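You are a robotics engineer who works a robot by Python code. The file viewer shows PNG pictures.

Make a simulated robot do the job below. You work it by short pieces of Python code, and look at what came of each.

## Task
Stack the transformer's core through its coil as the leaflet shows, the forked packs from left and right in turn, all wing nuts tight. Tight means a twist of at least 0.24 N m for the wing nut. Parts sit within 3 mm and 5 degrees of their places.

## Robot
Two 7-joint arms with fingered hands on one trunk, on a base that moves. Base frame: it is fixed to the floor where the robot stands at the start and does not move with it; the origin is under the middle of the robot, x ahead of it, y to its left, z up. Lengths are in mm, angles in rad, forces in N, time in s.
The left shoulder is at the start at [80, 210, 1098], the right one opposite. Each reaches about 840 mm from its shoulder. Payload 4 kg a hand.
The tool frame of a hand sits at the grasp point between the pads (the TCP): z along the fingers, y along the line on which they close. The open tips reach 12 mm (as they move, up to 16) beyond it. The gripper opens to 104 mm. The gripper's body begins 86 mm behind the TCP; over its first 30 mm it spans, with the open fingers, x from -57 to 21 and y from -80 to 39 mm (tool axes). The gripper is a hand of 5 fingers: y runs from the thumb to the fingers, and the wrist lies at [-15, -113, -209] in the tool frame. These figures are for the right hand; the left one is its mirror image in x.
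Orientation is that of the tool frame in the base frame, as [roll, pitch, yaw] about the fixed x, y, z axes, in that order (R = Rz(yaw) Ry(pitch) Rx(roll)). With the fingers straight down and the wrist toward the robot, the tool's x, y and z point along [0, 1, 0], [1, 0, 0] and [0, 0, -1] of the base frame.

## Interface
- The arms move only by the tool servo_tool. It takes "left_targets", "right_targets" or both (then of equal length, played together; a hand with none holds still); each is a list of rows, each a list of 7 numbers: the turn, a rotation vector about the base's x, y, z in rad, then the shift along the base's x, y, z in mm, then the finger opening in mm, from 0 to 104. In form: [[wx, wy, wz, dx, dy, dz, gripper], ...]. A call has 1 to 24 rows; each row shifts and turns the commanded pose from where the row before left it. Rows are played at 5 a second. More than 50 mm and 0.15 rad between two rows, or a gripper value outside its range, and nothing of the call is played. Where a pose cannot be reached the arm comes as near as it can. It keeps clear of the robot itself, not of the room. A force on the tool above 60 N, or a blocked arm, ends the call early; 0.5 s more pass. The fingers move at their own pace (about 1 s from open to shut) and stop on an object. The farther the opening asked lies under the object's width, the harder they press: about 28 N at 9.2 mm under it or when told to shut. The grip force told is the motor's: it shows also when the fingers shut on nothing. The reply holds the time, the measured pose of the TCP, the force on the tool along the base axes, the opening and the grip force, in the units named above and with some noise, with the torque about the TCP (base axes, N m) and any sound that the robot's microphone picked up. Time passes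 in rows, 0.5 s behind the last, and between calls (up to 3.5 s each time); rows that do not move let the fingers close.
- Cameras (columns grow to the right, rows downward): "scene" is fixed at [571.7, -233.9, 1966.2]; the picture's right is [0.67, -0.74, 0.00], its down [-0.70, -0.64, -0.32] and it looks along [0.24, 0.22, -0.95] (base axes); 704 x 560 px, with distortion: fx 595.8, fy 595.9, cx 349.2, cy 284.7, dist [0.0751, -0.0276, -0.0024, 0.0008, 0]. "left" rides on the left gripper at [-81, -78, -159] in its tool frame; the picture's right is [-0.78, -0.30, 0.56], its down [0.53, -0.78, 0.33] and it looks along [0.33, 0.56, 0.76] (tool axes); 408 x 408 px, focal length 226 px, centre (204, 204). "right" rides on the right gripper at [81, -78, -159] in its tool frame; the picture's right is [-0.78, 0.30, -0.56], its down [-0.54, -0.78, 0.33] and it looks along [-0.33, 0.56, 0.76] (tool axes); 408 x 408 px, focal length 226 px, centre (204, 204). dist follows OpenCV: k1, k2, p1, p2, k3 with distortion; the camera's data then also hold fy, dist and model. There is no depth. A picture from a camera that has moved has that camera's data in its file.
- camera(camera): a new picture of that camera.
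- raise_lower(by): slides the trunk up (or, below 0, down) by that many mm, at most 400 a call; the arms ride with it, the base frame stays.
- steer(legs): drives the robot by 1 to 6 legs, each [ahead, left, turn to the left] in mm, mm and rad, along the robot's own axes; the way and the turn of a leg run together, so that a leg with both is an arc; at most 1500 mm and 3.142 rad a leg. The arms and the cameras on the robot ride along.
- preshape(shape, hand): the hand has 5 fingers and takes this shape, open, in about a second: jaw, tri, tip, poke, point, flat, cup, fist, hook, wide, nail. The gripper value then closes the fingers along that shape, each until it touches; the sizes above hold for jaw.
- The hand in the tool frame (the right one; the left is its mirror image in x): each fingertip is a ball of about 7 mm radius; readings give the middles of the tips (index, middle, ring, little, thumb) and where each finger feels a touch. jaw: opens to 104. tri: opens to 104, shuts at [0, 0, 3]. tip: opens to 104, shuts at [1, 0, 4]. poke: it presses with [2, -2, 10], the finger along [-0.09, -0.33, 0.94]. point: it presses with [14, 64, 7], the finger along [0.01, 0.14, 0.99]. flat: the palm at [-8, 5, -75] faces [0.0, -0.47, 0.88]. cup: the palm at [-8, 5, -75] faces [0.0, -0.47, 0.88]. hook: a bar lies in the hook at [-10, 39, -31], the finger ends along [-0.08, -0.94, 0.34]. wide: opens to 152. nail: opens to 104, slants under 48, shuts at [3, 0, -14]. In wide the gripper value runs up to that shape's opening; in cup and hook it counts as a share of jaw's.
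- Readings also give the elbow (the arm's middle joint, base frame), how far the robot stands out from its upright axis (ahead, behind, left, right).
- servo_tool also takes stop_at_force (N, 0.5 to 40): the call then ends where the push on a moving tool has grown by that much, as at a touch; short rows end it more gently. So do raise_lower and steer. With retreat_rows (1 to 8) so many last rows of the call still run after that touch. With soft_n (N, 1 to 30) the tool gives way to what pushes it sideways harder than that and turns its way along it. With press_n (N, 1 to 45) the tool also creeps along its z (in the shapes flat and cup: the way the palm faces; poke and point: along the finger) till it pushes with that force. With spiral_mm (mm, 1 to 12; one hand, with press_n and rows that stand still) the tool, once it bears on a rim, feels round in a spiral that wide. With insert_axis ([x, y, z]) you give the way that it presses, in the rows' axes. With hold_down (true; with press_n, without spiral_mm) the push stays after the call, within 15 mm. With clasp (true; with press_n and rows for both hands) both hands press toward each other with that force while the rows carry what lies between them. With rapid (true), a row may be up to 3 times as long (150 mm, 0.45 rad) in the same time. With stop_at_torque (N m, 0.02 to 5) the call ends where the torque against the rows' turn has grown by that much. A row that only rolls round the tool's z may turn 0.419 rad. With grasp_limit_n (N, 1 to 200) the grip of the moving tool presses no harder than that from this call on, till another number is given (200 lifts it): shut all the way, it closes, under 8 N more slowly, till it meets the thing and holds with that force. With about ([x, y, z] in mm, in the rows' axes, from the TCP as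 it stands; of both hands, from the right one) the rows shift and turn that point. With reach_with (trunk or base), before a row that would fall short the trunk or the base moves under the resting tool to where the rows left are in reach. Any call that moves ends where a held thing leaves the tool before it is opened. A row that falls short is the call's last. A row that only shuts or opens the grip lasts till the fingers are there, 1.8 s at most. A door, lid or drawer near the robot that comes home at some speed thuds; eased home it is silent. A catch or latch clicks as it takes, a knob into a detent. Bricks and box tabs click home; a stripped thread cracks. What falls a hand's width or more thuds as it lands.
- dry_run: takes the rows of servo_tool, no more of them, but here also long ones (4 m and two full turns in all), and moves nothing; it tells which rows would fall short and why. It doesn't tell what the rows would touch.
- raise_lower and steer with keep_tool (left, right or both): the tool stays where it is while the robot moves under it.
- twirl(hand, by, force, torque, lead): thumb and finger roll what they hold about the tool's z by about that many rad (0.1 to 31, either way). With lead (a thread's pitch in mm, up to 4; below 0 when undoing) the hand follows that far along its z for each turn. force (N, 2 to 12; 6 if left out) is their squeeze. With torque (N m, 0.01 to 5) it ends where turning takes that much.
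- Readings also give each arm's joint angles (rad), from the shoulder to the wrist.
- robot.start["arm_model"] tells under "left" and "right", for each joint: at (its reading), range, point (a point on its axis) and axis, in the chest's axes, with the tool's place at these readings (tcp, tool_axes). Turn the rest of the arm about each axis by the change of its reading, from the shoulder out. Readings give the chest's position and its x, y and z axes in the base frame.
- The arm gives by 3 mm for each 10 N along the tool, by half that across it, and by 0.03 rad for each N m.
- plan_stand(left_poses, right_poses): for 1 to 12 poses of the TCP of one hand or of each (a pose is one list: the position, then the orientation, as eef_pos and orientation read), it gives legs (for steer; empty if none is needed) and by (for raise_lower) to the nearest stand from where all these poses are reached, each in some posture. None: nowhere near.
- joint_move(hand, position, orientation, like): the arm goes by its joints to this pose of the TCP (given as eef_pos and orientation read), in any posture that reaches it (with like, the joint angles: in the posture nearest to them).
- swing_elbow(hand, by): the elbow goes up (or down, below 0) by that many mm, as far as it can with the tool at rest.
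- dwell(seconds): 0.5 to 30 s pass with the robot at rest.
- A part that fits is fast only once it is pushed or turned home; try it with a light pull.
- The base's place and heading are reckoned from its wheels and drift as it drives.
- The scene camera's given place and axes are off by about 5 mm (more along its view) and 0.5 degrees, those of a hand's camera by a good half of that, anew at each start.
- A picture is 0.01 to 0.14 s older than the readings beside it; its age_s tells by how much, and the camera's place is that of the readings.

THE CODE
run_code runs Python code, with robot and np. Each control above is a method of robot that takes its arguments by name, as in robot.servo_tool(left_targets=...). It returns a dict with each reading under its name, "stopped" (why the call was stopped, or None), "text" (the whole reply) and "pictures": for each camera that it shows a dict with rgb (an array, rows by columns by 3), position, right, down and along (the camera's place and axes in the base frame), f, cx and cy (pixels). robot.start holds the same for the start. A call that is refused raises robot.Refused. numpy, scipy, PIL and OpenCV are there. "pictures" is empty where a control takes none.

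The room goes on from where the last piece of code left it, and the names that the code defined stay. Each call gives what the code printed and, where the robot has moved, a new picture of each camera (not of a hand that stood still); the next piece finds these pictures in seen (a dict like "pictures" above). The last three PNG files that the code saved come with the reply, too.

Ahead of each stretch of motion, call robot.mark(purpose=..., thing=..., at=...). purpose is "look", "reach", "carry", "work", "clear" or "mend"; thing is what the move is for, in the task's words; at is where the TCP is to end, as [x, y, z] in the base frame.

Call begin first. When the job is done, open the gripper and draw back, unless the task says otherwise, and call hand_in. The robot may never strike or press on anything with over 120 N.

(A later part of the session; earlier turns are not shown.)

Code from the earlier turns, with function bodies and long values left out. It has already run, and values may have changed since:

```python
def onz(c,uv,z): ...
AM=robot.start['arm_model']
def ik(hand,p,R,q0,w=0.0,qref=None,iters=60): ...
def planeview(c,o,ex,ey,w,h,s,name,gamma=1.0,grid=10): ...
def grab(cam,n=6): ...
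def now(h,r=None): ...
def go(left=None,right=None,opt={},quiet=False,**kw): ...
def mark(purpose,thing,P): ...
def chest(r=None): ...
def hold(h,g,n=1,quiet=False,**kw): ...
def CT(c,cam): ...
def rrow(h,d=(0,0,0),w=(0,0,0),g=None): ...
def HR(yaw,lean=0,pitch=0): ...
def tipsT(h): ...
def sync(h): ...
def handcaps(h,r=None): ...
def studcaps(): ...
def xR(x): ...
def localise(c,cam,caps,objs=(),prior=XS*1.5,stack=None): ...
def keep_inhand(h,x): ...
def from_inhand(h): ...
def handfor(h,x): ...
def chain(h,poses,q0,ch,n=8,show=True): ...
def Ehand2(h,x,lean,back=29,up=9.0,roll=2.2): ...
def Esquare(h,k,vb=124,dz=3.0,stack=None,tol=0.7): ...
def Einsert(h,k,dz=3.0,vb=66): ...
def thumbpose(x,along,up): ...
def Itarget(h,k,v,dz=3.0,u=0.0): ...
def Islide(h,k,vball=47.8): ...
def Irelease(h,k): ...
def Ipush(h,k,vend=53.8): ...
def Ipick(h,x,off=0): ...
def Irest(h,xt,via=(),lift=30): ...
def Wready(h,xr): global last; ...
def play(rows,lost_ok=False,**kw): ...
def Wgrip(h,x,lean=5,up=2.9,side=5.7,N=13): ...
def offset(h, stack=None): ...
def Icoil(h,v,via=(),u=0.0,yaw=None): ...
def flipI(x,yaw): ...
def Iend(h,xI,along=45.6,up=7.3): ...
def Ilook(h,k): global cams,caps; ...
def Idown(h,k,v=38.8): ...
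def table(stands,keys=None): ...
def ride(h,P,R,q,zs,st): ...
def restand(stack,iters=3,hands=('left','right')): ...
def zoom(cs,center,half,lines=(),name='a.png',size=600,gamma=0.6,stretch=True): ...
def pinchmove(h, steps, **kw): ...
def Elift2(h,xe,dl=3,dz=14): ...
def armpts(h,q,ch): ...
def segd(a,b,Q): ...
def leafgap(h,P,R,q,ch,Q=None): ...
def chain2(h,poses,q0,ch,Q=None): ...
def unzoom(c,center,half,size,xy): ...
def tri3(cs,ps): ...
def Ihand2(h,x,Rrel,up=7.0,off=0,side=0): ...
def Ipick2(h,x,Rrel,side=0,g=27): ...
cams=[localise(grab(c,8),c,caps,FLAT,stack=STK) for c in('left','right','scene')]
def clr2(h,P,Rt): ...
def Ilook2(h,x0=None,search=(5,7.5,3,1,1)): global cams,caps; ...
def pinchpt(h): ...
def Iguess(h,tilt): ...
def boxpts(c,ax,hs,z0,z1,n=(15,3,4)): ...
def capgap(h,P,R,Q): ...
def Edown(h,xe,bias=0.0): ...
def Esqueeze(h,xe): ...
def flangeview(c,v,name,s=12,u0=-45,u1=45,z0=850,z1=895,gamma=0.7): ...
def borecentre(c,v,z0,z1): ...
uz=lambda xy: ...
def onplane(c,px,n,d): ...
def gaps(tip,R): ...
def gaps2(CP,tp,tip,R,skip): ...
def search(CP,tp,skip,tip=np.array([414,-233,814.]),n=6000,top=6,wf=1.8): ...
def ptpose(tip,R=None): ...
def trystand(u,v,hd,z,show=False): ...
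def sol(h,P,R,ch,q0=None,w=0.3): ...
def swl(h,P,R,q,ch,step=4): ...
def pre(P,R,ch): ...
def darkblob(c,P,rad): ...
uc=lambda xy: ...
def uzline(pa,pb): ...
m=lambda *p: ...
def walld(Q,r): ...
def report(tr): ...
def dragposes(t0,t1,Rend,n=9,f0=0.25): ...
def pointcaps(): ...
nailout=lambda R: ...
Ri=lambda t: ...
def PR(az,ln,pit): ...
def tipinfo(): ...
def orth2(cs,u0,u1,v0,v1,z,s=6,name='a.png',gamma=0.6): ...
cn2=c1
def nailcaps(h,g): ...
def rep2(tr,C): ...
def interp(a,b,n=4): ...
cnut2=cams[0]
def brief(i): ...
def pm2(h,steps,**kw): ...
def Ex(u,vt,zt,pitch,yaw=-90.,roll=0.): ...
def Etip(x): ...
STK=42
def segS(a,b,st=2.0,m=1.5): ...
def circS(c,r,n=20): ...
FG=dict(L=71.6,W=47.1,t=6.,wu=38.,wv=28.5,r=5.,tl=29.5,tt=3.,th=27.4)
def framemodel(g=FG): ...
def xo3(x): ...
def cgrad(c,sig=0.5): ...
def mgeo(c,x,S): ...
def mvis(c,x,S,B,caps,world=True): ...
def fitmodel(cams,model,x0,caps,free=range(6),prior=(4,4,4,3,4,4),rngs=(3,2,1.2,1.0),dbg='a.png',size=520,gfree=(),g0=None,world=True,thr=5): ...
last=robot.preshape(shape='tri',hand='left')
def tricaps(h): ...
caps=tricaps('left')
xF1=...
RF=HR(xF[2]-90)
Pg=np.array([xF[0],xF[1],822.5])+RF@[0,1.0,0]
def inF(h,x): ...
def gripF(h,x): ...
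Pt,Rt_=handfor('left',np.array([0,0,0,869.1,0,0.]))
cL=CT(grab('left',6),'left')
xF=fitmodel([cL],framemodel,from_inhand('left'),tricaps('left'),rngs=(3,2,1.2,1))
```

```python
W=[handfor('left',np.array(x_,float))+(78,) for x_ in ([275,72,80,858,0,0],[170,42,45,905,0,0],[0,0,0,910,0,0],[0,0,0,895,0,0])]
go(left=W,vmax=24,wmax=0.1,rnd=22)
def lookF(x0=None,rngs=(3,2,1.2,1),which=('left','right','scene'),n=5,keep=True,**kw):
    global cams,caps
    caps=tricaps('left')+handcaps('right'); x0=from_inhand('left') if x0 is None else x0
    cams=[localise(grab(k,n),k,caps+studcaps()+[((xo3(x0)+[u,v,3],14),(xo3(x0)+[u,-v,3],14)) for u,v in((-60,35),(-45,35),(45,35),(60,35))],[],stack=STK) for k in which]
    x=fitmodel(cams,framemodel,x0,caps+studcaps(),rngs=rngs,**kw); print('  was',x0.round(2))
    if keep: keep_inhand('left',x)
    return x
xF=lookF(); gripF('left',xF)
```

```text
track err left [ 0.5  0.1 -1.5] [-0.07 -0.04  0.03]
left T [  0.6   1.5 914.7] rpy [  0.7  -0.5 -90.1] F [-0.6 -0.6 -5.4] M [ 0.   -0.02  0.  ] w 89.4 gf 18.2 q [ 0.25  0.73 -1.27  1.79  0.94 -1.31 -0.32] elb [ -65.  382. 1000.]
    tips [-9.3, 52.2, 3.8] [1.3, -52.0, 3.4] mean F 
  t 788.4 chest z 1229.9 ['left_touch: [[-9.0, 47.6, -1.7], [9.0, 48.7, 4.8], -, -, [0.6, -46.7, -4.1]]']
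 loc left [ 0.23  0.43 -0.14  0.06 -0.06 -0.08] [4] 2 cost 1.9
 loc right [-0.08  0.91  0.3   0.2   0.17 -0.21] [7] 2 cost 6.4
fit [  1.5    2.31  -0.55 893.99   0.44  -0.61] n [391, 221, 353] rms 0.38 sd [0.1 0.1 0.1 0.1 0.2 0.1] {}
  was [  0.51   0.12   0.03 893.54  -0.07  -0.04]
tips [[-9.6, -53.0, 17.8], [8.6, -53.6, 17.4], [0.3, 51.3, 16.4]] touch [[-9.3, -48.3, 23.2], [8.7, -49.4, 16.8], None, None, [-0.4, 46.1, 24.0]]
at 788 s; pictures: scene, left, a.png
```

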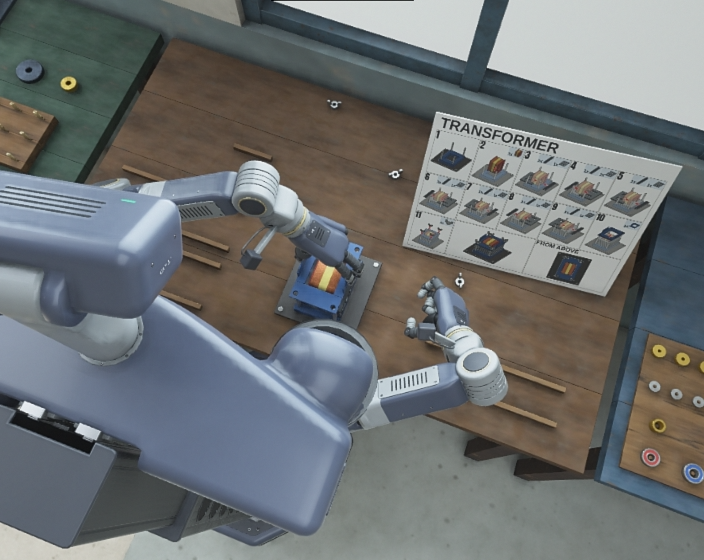

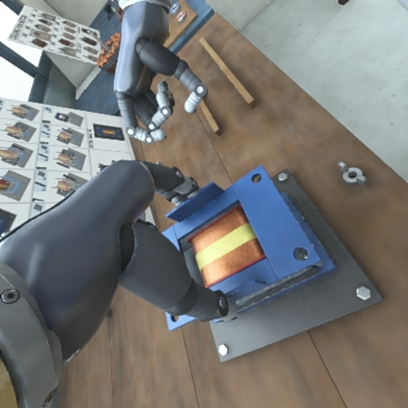

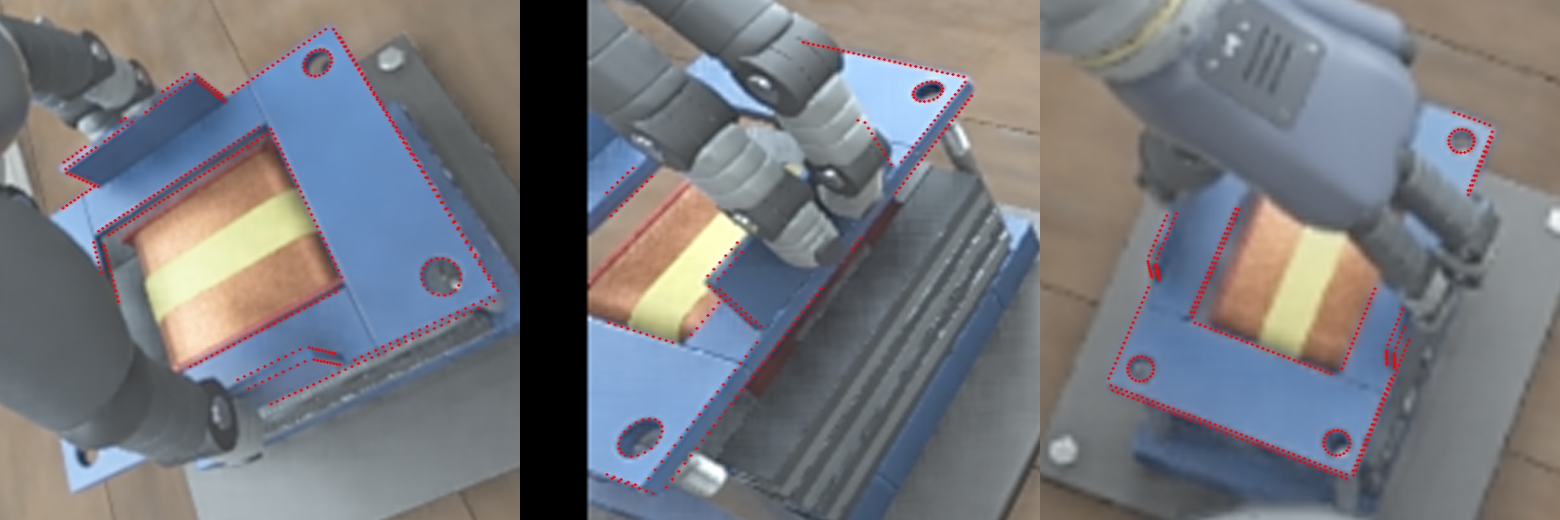

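```python
play({'left':[rrow('left',(-0.75,-1.15,-1.4),(-0.1,0.15,0.27))]*2},stop_at_force=3)
xF=lookF(rngs=(2,1.2,1))
ST=[np.array([a*62,b*38,888.]) for a,b in((1,1),(1,-1),(-1,-1),(-1,1))]
hc=lambda x,k,z=6:xo3(x)+xR(x)@[ST[k][0],ST[k][1],z]
L=[(np.vstack([circS(s,3.7,12)[:,:3] for s in ST]),'red')]
zoom(cams[:2],ST[3],16,lines=L,name='b.png',size=500); zoom(cams[:2],ST[2],16,lines=L,name='c.png',size=500)
```

```text
track err left [-0.4 -0.8  0.4] [ 0.25 -0.16 -0.11]
left T [ -1.7  -1.7 913.5] rpy [  0.6  -0.4 -89.7] F [ 0.1  0.4 -4.4] M [-0.01 -0.03  0.01] w 89.7 gf 17.9 q [ 0.24  0.73 -1.27  1.79  0.93 -1.31 -0.31] elb [-65. 378. 998.]
    tips [-9.3, 52.2, 3.8] [0.7, -52.9, 3.0] mean F 
  t 789.0 chest z 1229.9 ['left_touch: [[-9.1, 48.1, -0.6], [8.8, 47.9, 3.5], -, -, [-0.4, -46.6, -3.8]]']
 loc left [-0.15  0.26  0.2   0.04  0.   -0.05] [] 2 cost 0.6
 loc right [-0.09  0.96  0.27  0.2   0.18 -0.21] [7] 2 cost 6.8
fit [  0.43  -0.37   0.21 892.59   0.45  -0.08] n [384, 225, 338] rms 0.39 sd [0.1 0.1 0.1 0.1 0.2 0.1] {}
  was [ -0.88  -0.82  -0.15 892.79   0.55  -0.44]
code215:9: RuntimeWarning: invalid value encountered in divide
  im=Image.fromarray((255*np.clip((im-lo)/(hi-lo),0,1)**gamma).astype(np.uint8)); d=ImageDraw.Draw(im)
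code215:9: RuntimeWarning: invalid value encountered in cast
  im=Image.fromarray((255*np.clip((im-lo)/(hi-lo),0,1)**gamma).astype(np.uint8)); d=ImageDraw.Draw(im)
at 789 s; pictures: scene, a.png, b.png, c.png
```

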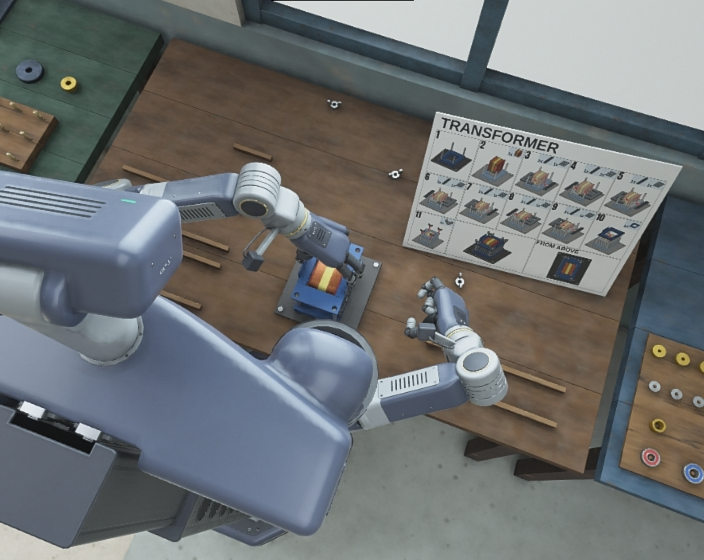

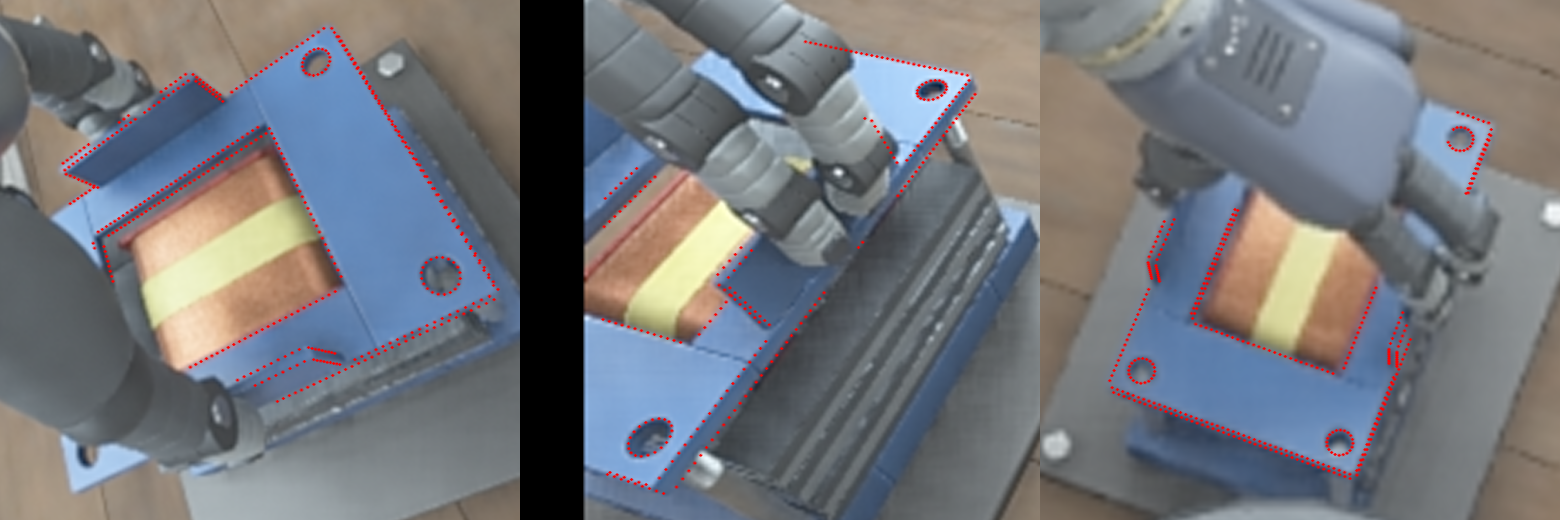

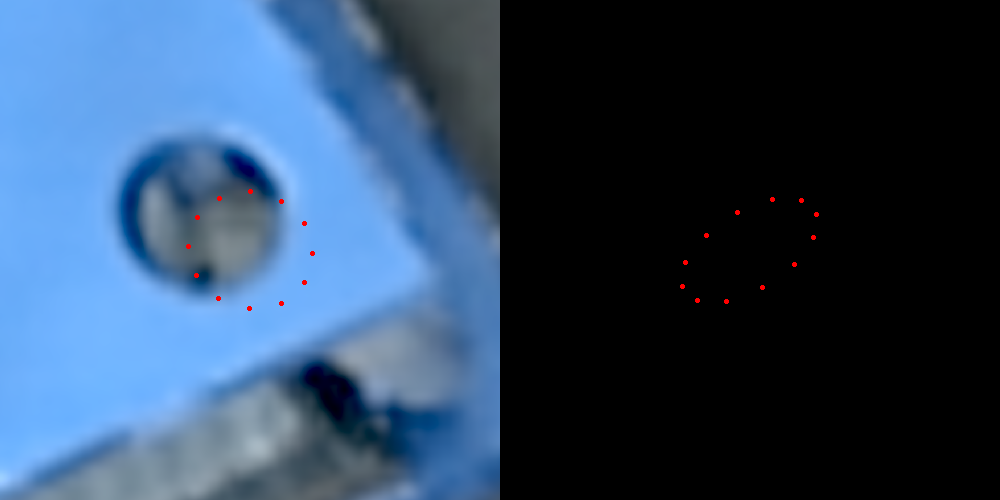

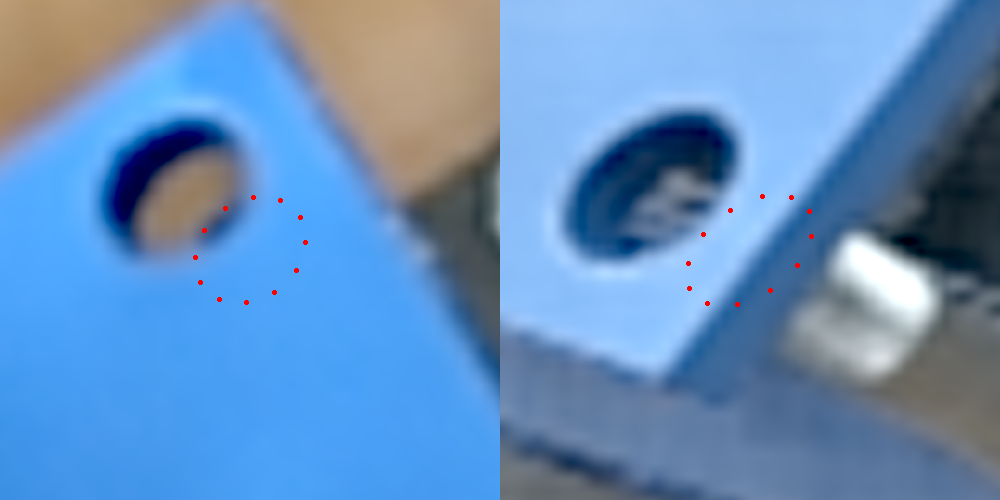

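```python
play({'left':[rrow('left',(-0.35,0.35,-1.2),(-0.2,0,-0.15))]+[rrow('left',(0,0,-1.3))]*6+[rrow('left',(0,0,-2.3))]*8},stop_at_force=3)
print(from_inhand('left').round(1)); xF=lookF(rngs=(2,1.2,1))
```

```text
left T [ -1.3   0.6 899. ] rpy [  0.6  -1.1 -89.7] F [ 0.5 -0.9 -4.3] M [ 0.01 -0.03 -0.02] w 89.3 gf 18.3 q [ 0.27  0.68 -1.3   1.78  0.9  -1.27 -0.35] elb [-80. 378. 991.]
    tips [-9.3, 52.2, 3.8] [0.7, -52.9, 3.0] mean F 
  t 792.0 chest z 1229.9 ['left_touch: [[-9.4, 48.2, 0.3], [8.8, 47.6, 4.5], -, -, [0.3, -46.9, -4.6]]', "stopped in row 13 (left hand): the force on the tool changed by as much as was asked; the commanded pose now lies on the row's line, as far along as the tool got"]
[  0.8   1.7   0.3 878.1  -0.2  -0.1]
 loc left [ 0.03 -0.76  0.41 -0.13 -0.05  0.01] [] 2 cost 1.7
 loc right [-0.09  0.93  0.26  0.2   0.19 -0.22] [7] 2 cost 6.7
fit [ -1.63   0.99   0.67 877.76  -2.91  -0.42] n [181, 100, 279] rms 0.4 sd [0.1 0.1 0.1 0.3 0.4 0.2] {}
  was [  0.79   1.73   0.26 878.07  -0.18  -0.09]
at 792 s; pictures: scene, left, a.png
```

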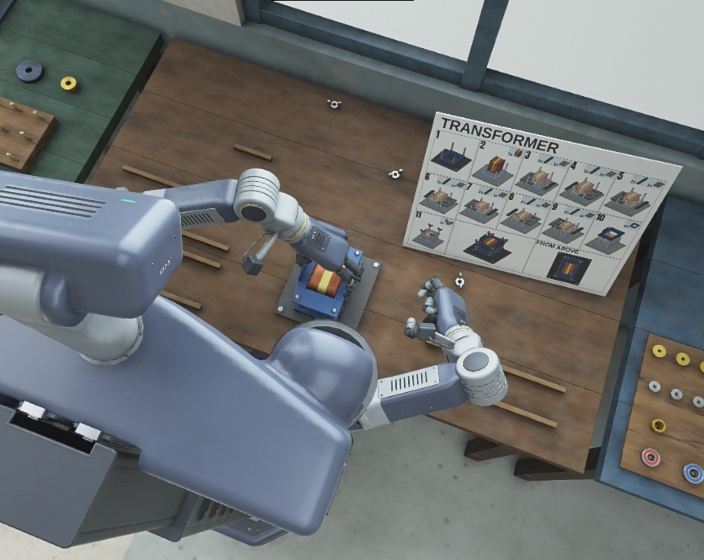

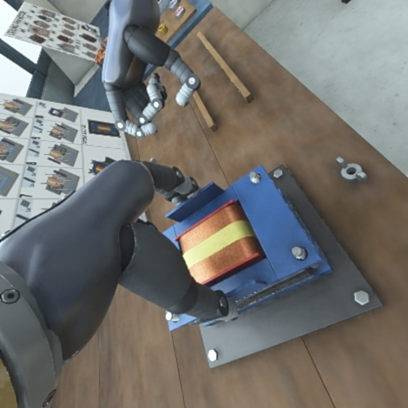

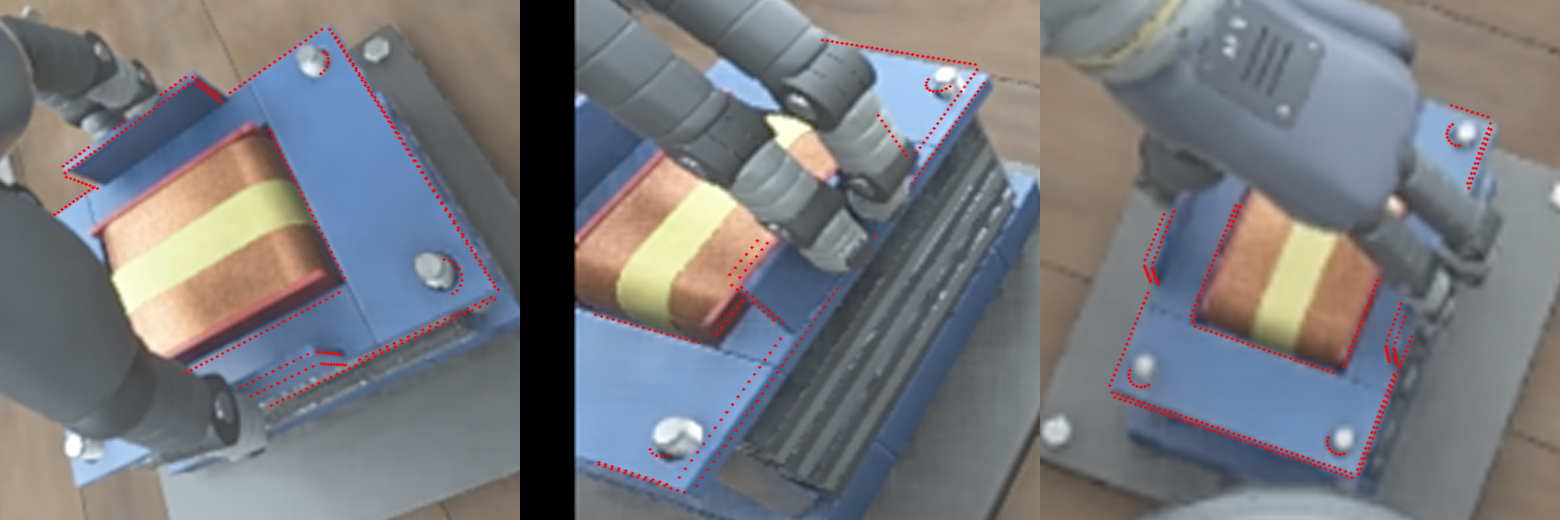

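```python
xF=lookF(np.array([0,0,0,877.5,0,0.]),rngs=(2.5,1.5,1),prior=(1,1,1,3,2,2)); gripF('left',xF)
```

```text
loc left [ 0.01 -0.76  0.43 -0.13 -0.05  0.01] [] 2 cost 1.8
 loc right [-0.09  0.91  0.28  0.2   0.18 -0.22] [7] 2 cost 6.7
fit [ -1.62  -0.25   0.11 876.92  -0.27  -0.17] n [223, 212, 268] rms 0.38 sd [0.1 0.1 0.1 0.2 0.3 0.1] {}
  was [  0.    0.    0.  877.5   0.    0. ]
tips [[-8.7, -51.5, 18.9], [9.5, -52.2, 18.7], [0.9, 53.6, 18.4]] touch [[-8.9, -47.5, 22.4], [9.4, -46.9, 18.3], None, None, [0.4, 47.7, 26.0]]
at 792 s; pictures: a.png
```

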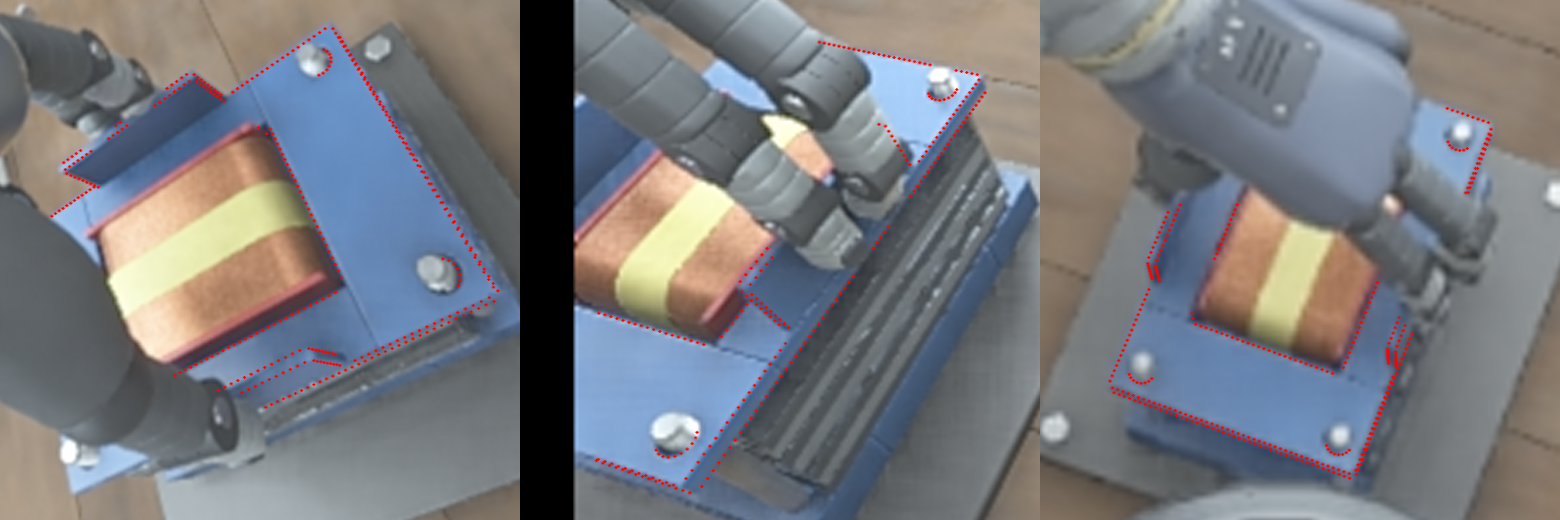

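```python
play({'left':[rrow('left',(0.7,0,-0.8)),rrow('left',(0.5,0,-1.2))]+[rrow('left',(0,0,-1.4))]*7},stop_at_force=5)
print(from_inhand('left').round(1)); xF=lookF(np.array([0,0,0,from_inhand('left')[3],0,0.]),rngs=(2,1.5,1),prior=(1,1,1,3,2,2)); gripF('left',xF)
```

```text
left T [ -0.9  -0.5 891.1] rpy [  0.6  -0.6 -89.7] F [-0.1 -0.6 -3.2] M [ 0.08 -0.01  0.  ] w 90.3 gf 18.5 q [ 0.27  0.67 -1.3   1.76  0.9  -1.26 -0.36] elb [-79. 380. 989.]
    tips [-9.3, 52.2, 3.8] [0.9, -53.3, 3.3] mean F 
  t 794.2 chest z 1229.9 ['left_touch: [[-9.4, 48.5, -2.8], [9.8, 49.1, 4.1], -, -, [-1.1, -47.0, -4.2]]', "stopped in row 9 (left hand): the force on the tool changed by as much as was asked; the commanded pose now lies on the row's line, as far along as the tool got"]
[ -1.2  -1.2   0.1 869.    0.2  -0.2]
 loc left [ 0.1   0.37  0.81  0.06 -0.11  0.1 ] [] 2 cost 3.1
 loc right [-0.12  0.92  0.27  0.19  0.18 -0.2 ] [7] 2 cost 6.1
fit [ -0.22   0.39   0.4  870.65   0.53  -0.21] n [245, 176, 242] rms 0.43 sd [0.1 0.1 0.1 0.2 0.3 0.2] {}
  was [  0.     0.     0.   869.01   0.     0.  ]
tips [[-10.0, -53.0, 17.6], [8.1, -53.3, 17.6], [0.4, 52.5, 16.1]] touch [[-10.1, -49.1, 24.2], [9.1, -49.9, 17.4], None, None, [-1.7, 46.4, 23.7]]
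at 794 s; pictures: scene, left, a.png
```

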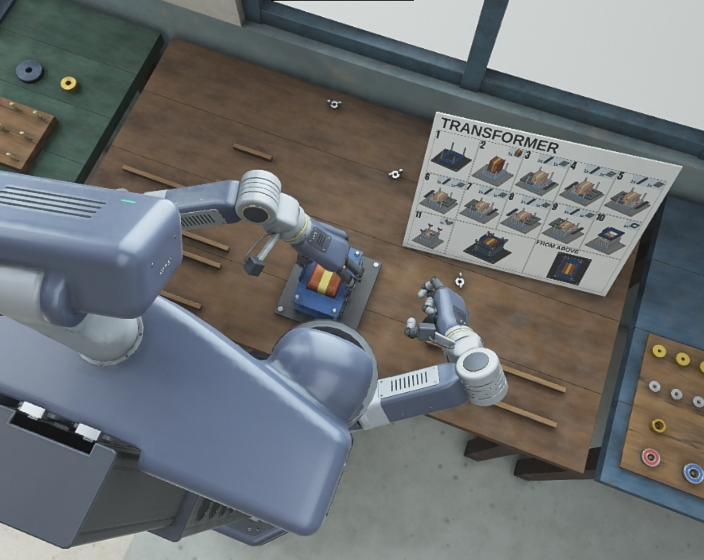

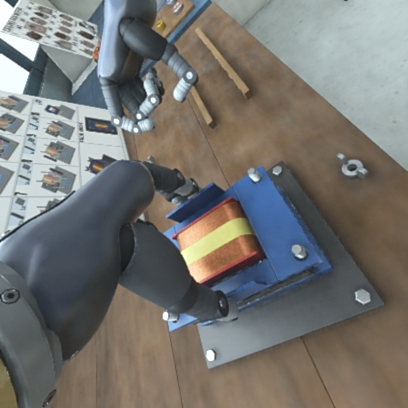

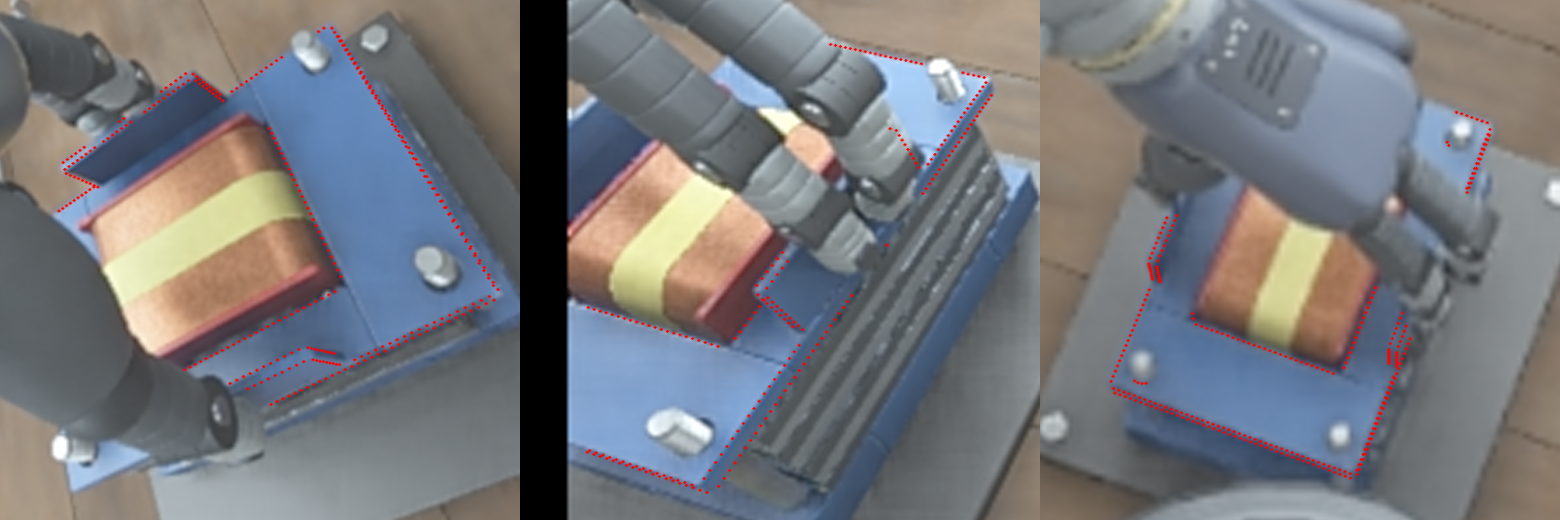

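```python
play({'left':[rrow('left',(0,0,-0.9))]*2+[rrow('left')]*2}); 
mark('clear','top frame',now('left')[0]+[0,0,45])
hold('left',104,n=1,lost_ok=True,quiet=True); print(last['left_fingertips'])
xF=lookF(np.array([0,0,0,869.1,0,0.]),rngs=(2,1.5,1),prior=(1,1,1,3,2,2),keep=False); gripF('left',xF)
```

```text
track err left [ 0.3 -0.1  1.4] [-0.    0.   -0.06]
left T [ -0.6  -0.6 890.7] rpy [  0.6  -0.6 -89.7] F [-1.  -2.1  1.3] M [ 0.19  0.02 -0.01] w 90.3 gf 17.9 q [ 0.27  0.67 -1.3   1.76  0.9  -1.26 -0.36] elb [-79. 380. 989.]
    tips [-9.3, 52.2, 3.8] [0.5, -53.1, 2.9] mean F [-1.22 -0.89 -0.15]
  t 795.1 chest z 1230.7 ['left_touch: [[-8.9, 48.0, -3.3], [8.5, 47.7, 3.8], -, -, [0.1, -46.6, -4.8]]']
[[-9.5, 59.0, 2.6], [9.5, 58.9, 4.1], [25.4, -7.3, -56.0], [37.3, -8.2, -62.0], [0.5, -59.4, 1.5]]
 loc left [ 0.33  0.16  0.    0.03 -0.05  0.  ] [] 1 cost 0.3
 loc right [-0.09  1.    0.24  0.21  0.19 -0.21] [8] 2 cost 8.0
fit [  0.42   0.52   0.31 870.41   0.7   -0.19] n [284, 174, 242] rms 0.35 sd [0.1 0.1 0.1 0.2 0.2 0.2] {}
  was [  0.    0.    0.  869.1   0.    0. ]
Traceback (most recent call last):
  File "code366", line 4, in <module>
    xF=lookF(np.array([0,0,0,869.1,0,0.]),rngs=(2,1.5,1),prior=(1,1,1,3,2,2),keep=False); gripF('left',xF)
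                                                                                          ~~~~~^^^^^^^^^^^
  File "code359", line 5, in gripF
    P,R=now(h); print('tips',inF(h,x)[[0,1,4]].tolist(),'touch',[None if t is None else ((P+R@np.array(t)-xo3(x))@xR(x)).round(1).tolist() for t in last[h+'_touch']])
                                                                                                                                                    ~~~~^^^^^^^^^^^^
KeyError: 'left_touch'
at 802 s; pictures: scene, left, a.png
```

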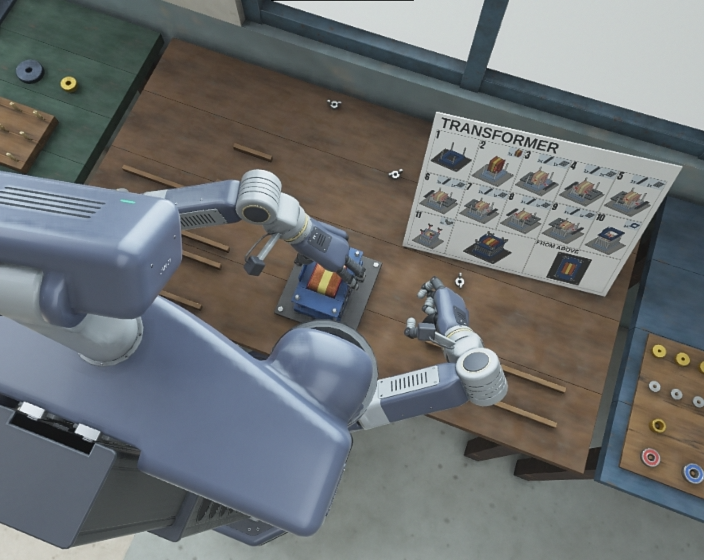

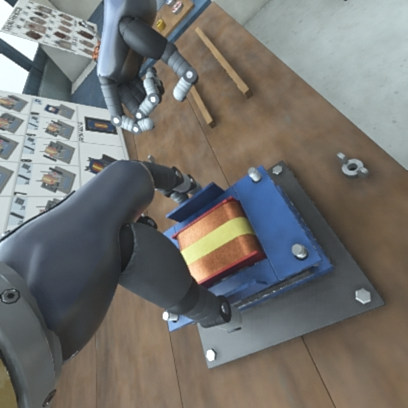

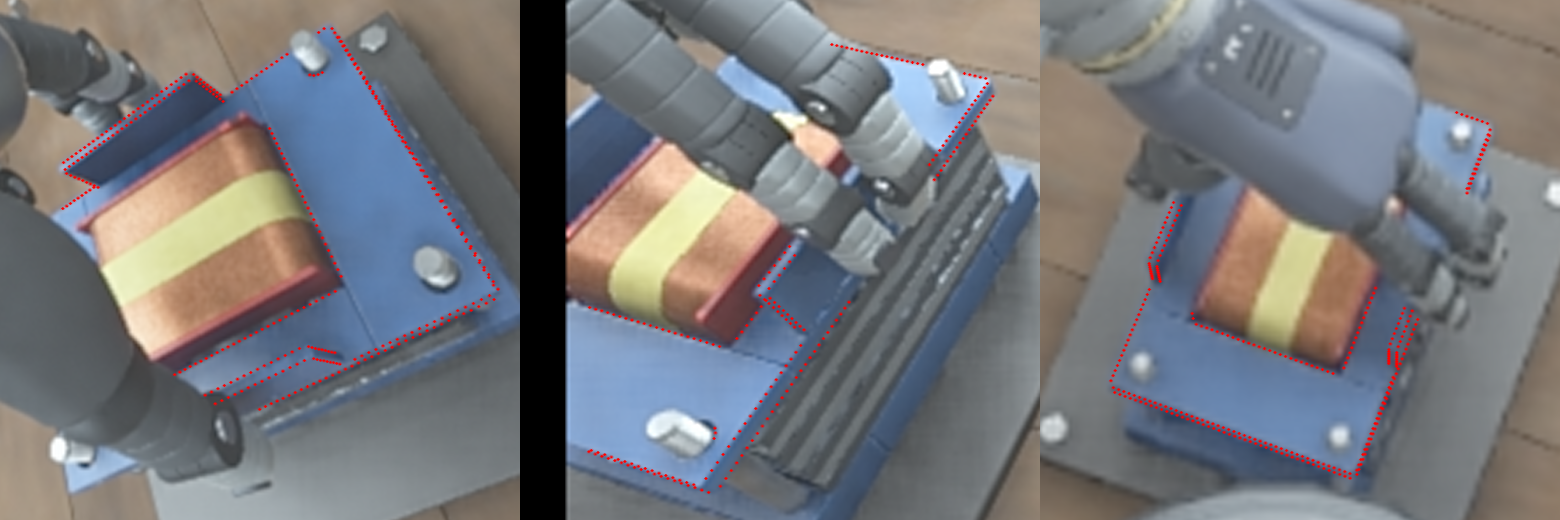

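```python
cL=cams[0]; cR=cams[1]; cS=cams[2]
n2=np.array([289,-41,811.])
zoom([cn2,cnut2],n2,24,name='a.png',size=750,gamma=0.8)
zoom([cL,cS],(-130,-28,811),26,name='b.png',size=600,gamma=0.8)
zoom([cL,cR],(-62,-38,882),16,name='c.png',size=600,gamma=0.9)
print(cn2['position'],cnut2['position'])
```

```text
[244.67182744 -18.15725313 869.26998269] [294.72914209 -59.45034599 988.10272724]
at 802 s; pictures: a.png, b.png, c.png
```

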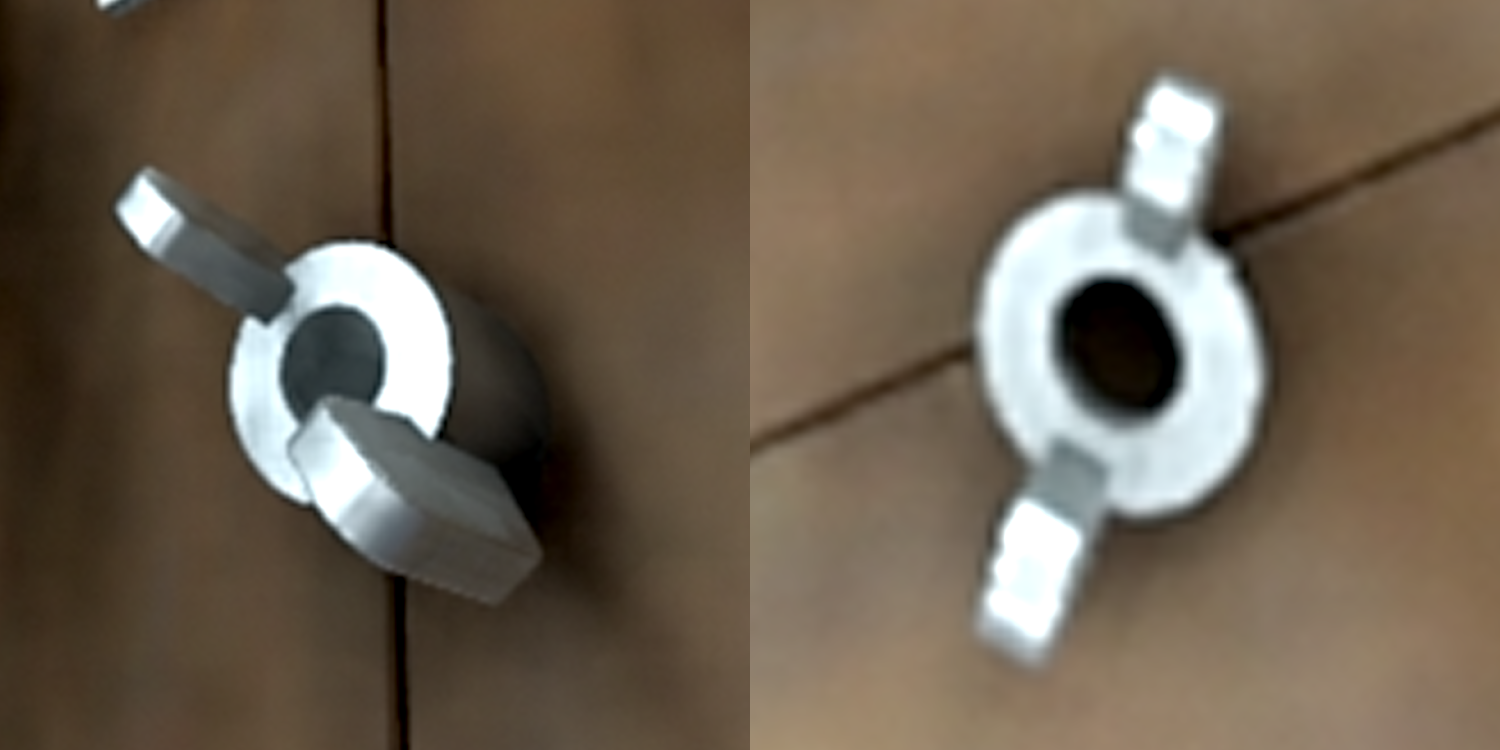

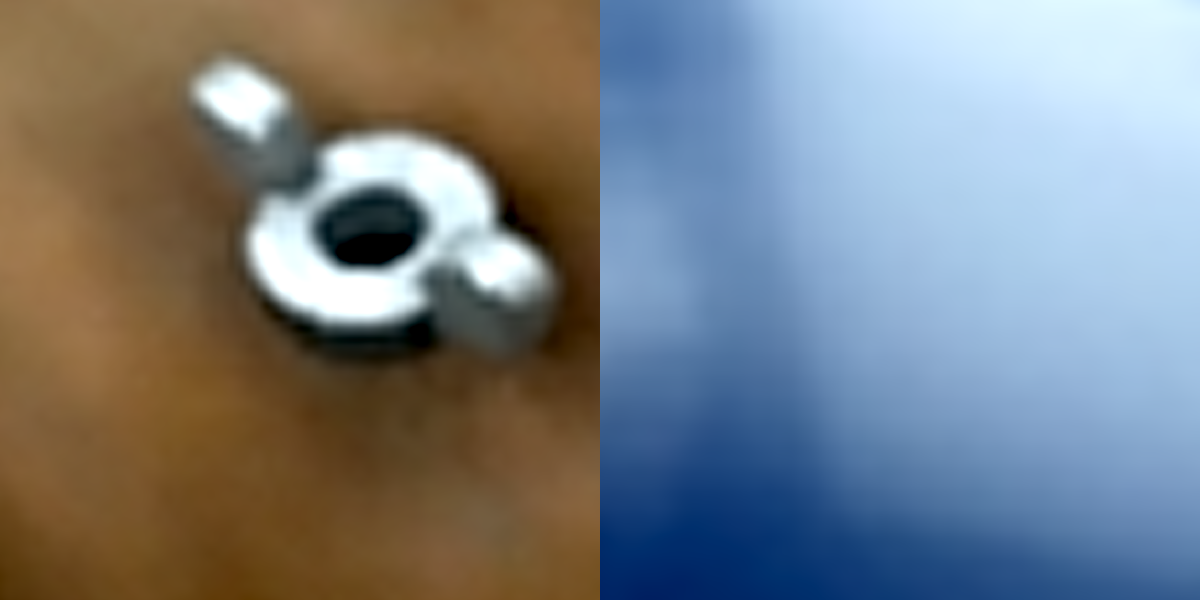

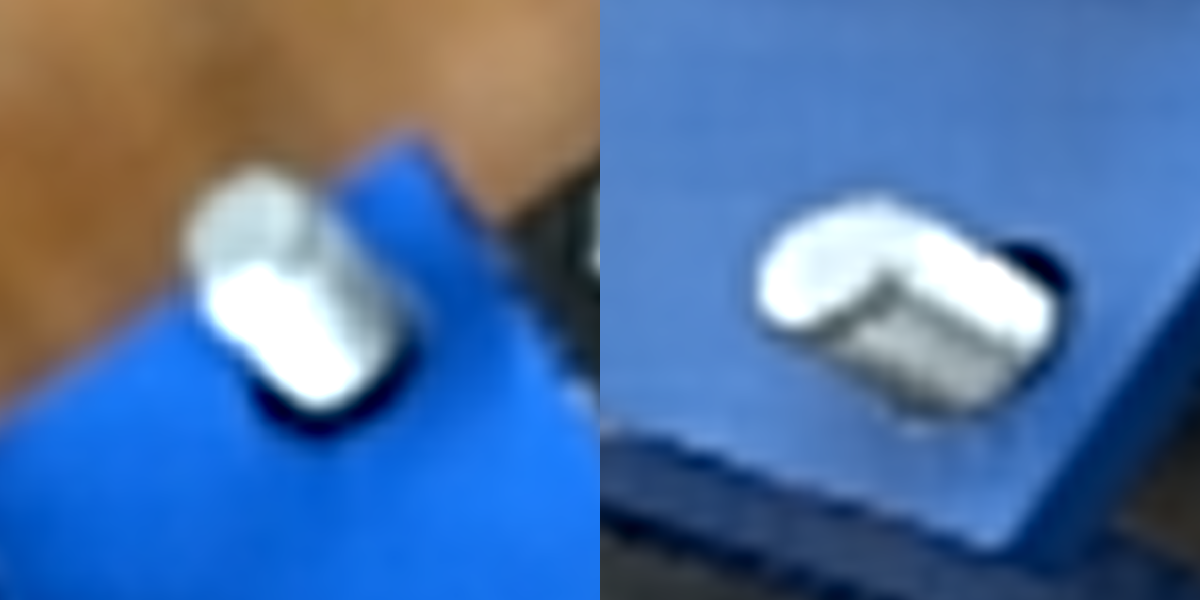

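```python
NG=dict(R=9.,r=4.1,H=11.,Rb=9.)
def hubmodel(g=NG):
    S=np.vstack([circS((0,0,g['H']),g['R'],36),circS((0,0,g['H']),g['r'],20)]); S=S[np.abs(S[:,1])>(3.2)*(np.hypot(S[:,0],S[:,1])>6)] if False else S
    keep=np.r_[np.abs(np.sin(np.linspace(0,2*np.pi,36,endpoint=False)))>0.4,np.ones(20,bool)]
    B=[([6,-2.4,8],[17,2.4,20.5]),([-17,-2.4,8],[-6,2.4,20.5])]
    return S[keep],B
xa,ga=fitmodel([cnut2],hubmodel,[289,-41,-43,801.2,0,0],[],free=(0,1),gfree=('R','r'),g0=NG,rngs=(3,2,1),world=False,size=400,dbg='b.png')
p_=unzoom(cn2,n2,24,750,(335,367)); c_=onz(cn2,p_,812.2); print(c_)
xb=fitmodel([cn2],lambda:hubmodel(ga),[c_[0],c_[1],-43,801.2,0,0],[],free=(0,1,3),rngs=(5,3,2,1),world=False,size=400,dbg='c.png')
w=[onz(cnut2,unzoom(cnut2,n2,24,750,q),820) for q in((1185-750,82),(1013-750,650))]; print(w,np.degrees(np.arctan2(*(w[0]-w[1])[[1,0]])),np.linalg.norm(w[0]-w[1]))
```

```text
fit [290.48 -41.33 -43.   801.2    0.     0.  ] n [46] rms 0.13 sd [0.1 0.1 0.1 0.1] {'R': np.float64(8.65), 'r': np.float64(3.89)}
[291.06587523 -41.28495937 812.2       ]
fit [292.08 -41.69 -43.   800.48   0.     0.  ] n [33] rms 0.42 sd [0.3 0.2 0.3] {}
[array([301.94454166, -52.96165045, 820.        ]), array([279.33167319, -29.32874335, 820.        ])] -46.2635626191116 32.708655100524865
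at 802 s; pictures: b.png, c.png
```

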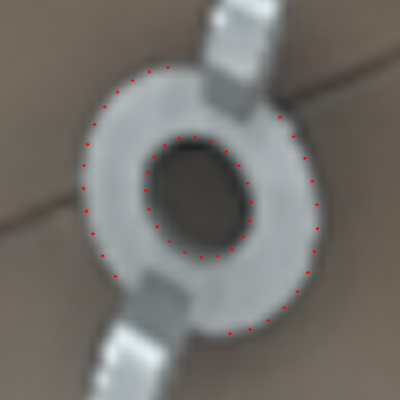

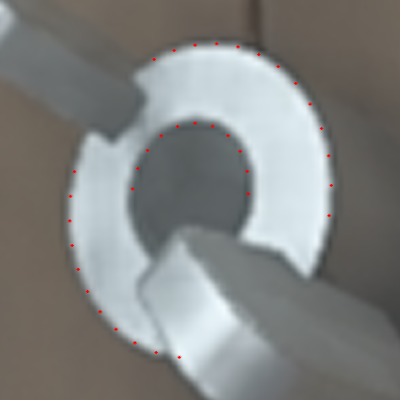

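```python
a=np.radians(-46); d=np.array([np.cos(a),np.sin(a),0]); n=np.array([-d[1],d[0],0])
o=np.array([xb[0],xb[1],xb[3]+10])
planeview(cn2,o-1.8*n,d,[0,0,1],50,34,24,'a.png',gamma=0.6,grid=5);
```

```text
at 802 s; pictures: a.png
```

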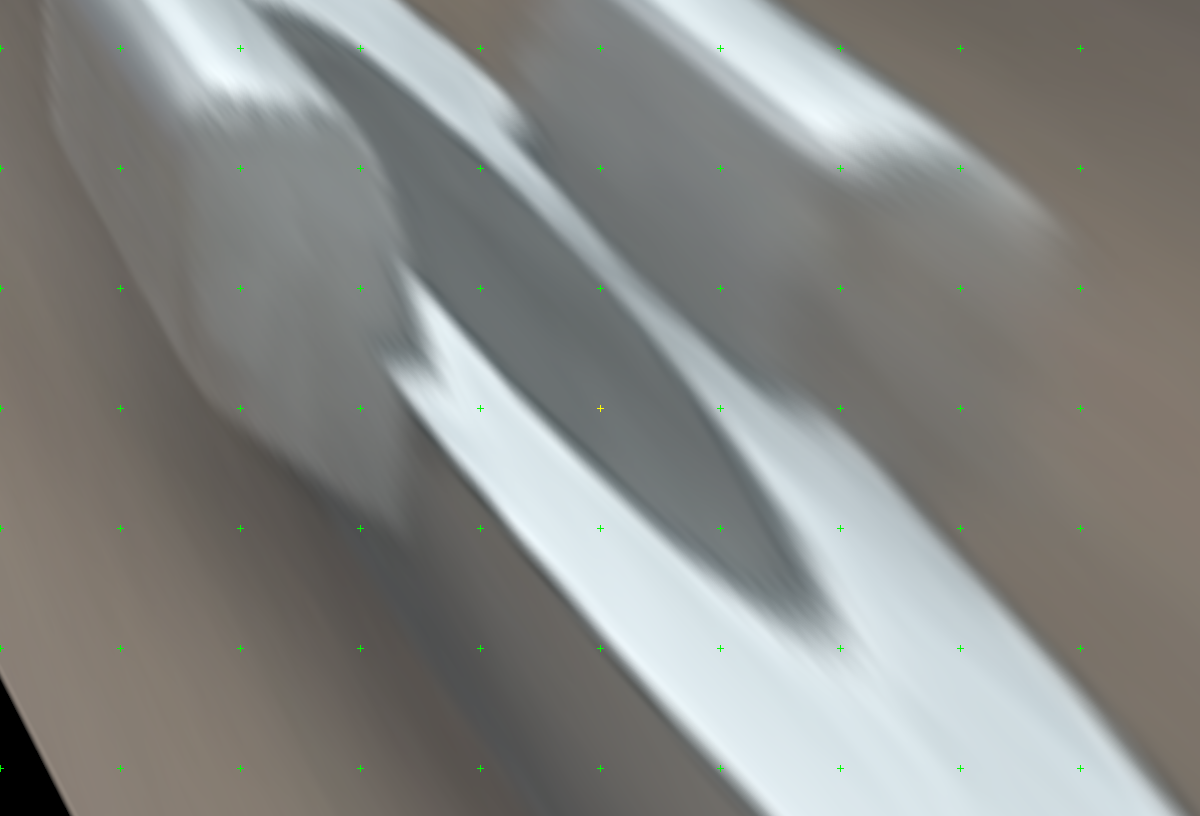

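```python
w=[onz(cL,unzoom(cL,(-130,-28,811),26,600,q),z) for q,z in(((232,92),821.5),((503,268),821.5),((373,228),812.2))]; print(np.round(w,1),np.degrees(np.arctan2(*(w[0]-w[1])[[1,0]])))
zoom([cL,cS],(106,-246,811),26,name='a.png',size=500,gamma=0.8); zoom([cS],(407,146,811),26,name='b.png',size=500,gamma=0.8)
def scan(h,P,ch,y0,step,q0,tilt=np.eye(3)):
    lo,hi=np.array(AM[h]['range']).T; c,C=ch; out={}
    q=chain(h,[now(h),(np.array(P,float),HR(y0)@tilt)],q0,ch,n=16,show=False); qs=q
    for sg in(1,-1):
        q=qs
        for k in range(0,14):
            y=y0+sg*k*step; q,ep,er,pts_=ik(h,C.T@(np.array(P)-c),C.T@HR(y)@tilt,q,iters=25); mg=np.minimum(q-lo,hi-q).min(); out[y]=(mg,ep+200*er,C@pts_[3]+c)
            if mg<0.03 or ep>2: break
    return ' '.join('%d:%.1f'%(y,out[y][0]) for y in sorted(out))
ch=chest(); ql=np.array(last['left_joint angles']); qr=np.array(last['right_joint angles'])
for k,s in enumerate(ST):
    print(s,'L',scan('left',s+[0,0,10],ch,-60,20,ql)); print('   R',scan('right',s+[0,0,10],ch,60,20,qr))
print('n4 L',scan('left',[-130,-28,812],ch,-90,20,ql)); print('n4 R',scan('right',[-130,-28,812],ch,90,20,qr))
print('n3 R',scan('right',[106,-246,812],ch,60,20,qr)); print('n2 L',scan('left',[290,-41,812],ch,-60,20,ql)); print('n1 L',scan('left',[407,146,812],ch,0,20,ql))
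```

```text
[[-134.7  -43.1  821.5]
 [-140.2  -16.8  821.5]
 [-137.6  -29.8  812.2]] -78.27979974010883
[ 62.  38. 888.] L -220:0.0 -200:0.0 -180:0.1 -160:0.3 -140:0.4 -120:0.6 -100:0.7 -80:0.7 -60:0.7 -40:0.6 -20:0.4 0:0.2 20:0.0
   R -40:0.0 -20:0.2 0:0.4 20:0.4 40:0.5 60:0.3 80:0.2 100:0.0
[ 62. -38. 888.] L -220:0.0 -200:0.1 -180:0.2 -160:0.3 -140:0.5 -120:0.7 -100:0.8 -80:0.8 -60:0.7 -40:0.6 -20:0.4 0:0.2 20:0.0 40:0.0
   R -60:0.0 -40:0.1 -20:0.3 0:0.4 20:0.4 40:0.4 60:0.2 80:0.0
[-62. -38. 888.] L -240:0.0 -220:0.1 -200:0.2 -180:0.3 -160:0.5 -140:0.6 -120:0.7 -100:0.7 -80:0.7 -60:0.6 -40:0.4 -20:0.2 0:0.0
   R -120:0.0 -100:0.0 -80:0.1 -60:0.1 -40:0.2 -20:0.1 0:0.1 20:0.0 40:0.1 60:0.2 80:0.0
[-62.  38. 888.] L -240:0.0 -220:0.0 -200:0.1 -180:0.3 -160:0.4 -140:0.5 -120:0.6 -100:0.6 -80:0.5 -60:0.4 -40:0.4 -20:0.4 0:0.4 20:0.3 40:0.2 60:0.1 80:0.0
   R -40:0.0 -20:0.3 0:0.2 20:0.1 40:0.1 60:0.2 80:0.2 100:0.0
n4 L -290:0.0 -270:0.1 -250:0.1 -230:0.2 -210:0.3 -190:0.4 -170:0.6 -150:0.7 -130:0.8 -110:0.8 -90:0.7 -70:0.5 -50:0.4 -30:0.3 -10:0.3 10:0.3 30:0.2 50:0.1 70:0.1 90:0.0
n4 R 10:0.0 30:0.1 50:0.3 70:0.3 90:0.3 110:0.1 130:0.0
n3 R -140:0.0 -120:0.1 -100:0.2 -80:0.4 -60:0.6 -40:0.7 -20:0.7 0:0.7 20:0.5 40:0.3 60:0.1 80:0.0
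n2 L -80:0.0 -60:0.3 -40:0.5 -20:0.5 0:0.4 20:0.0
n1 L -40:0.0 -20:0.1 0:0.1 20:0.0
at 802 s; pictures: a.png, b.png
```

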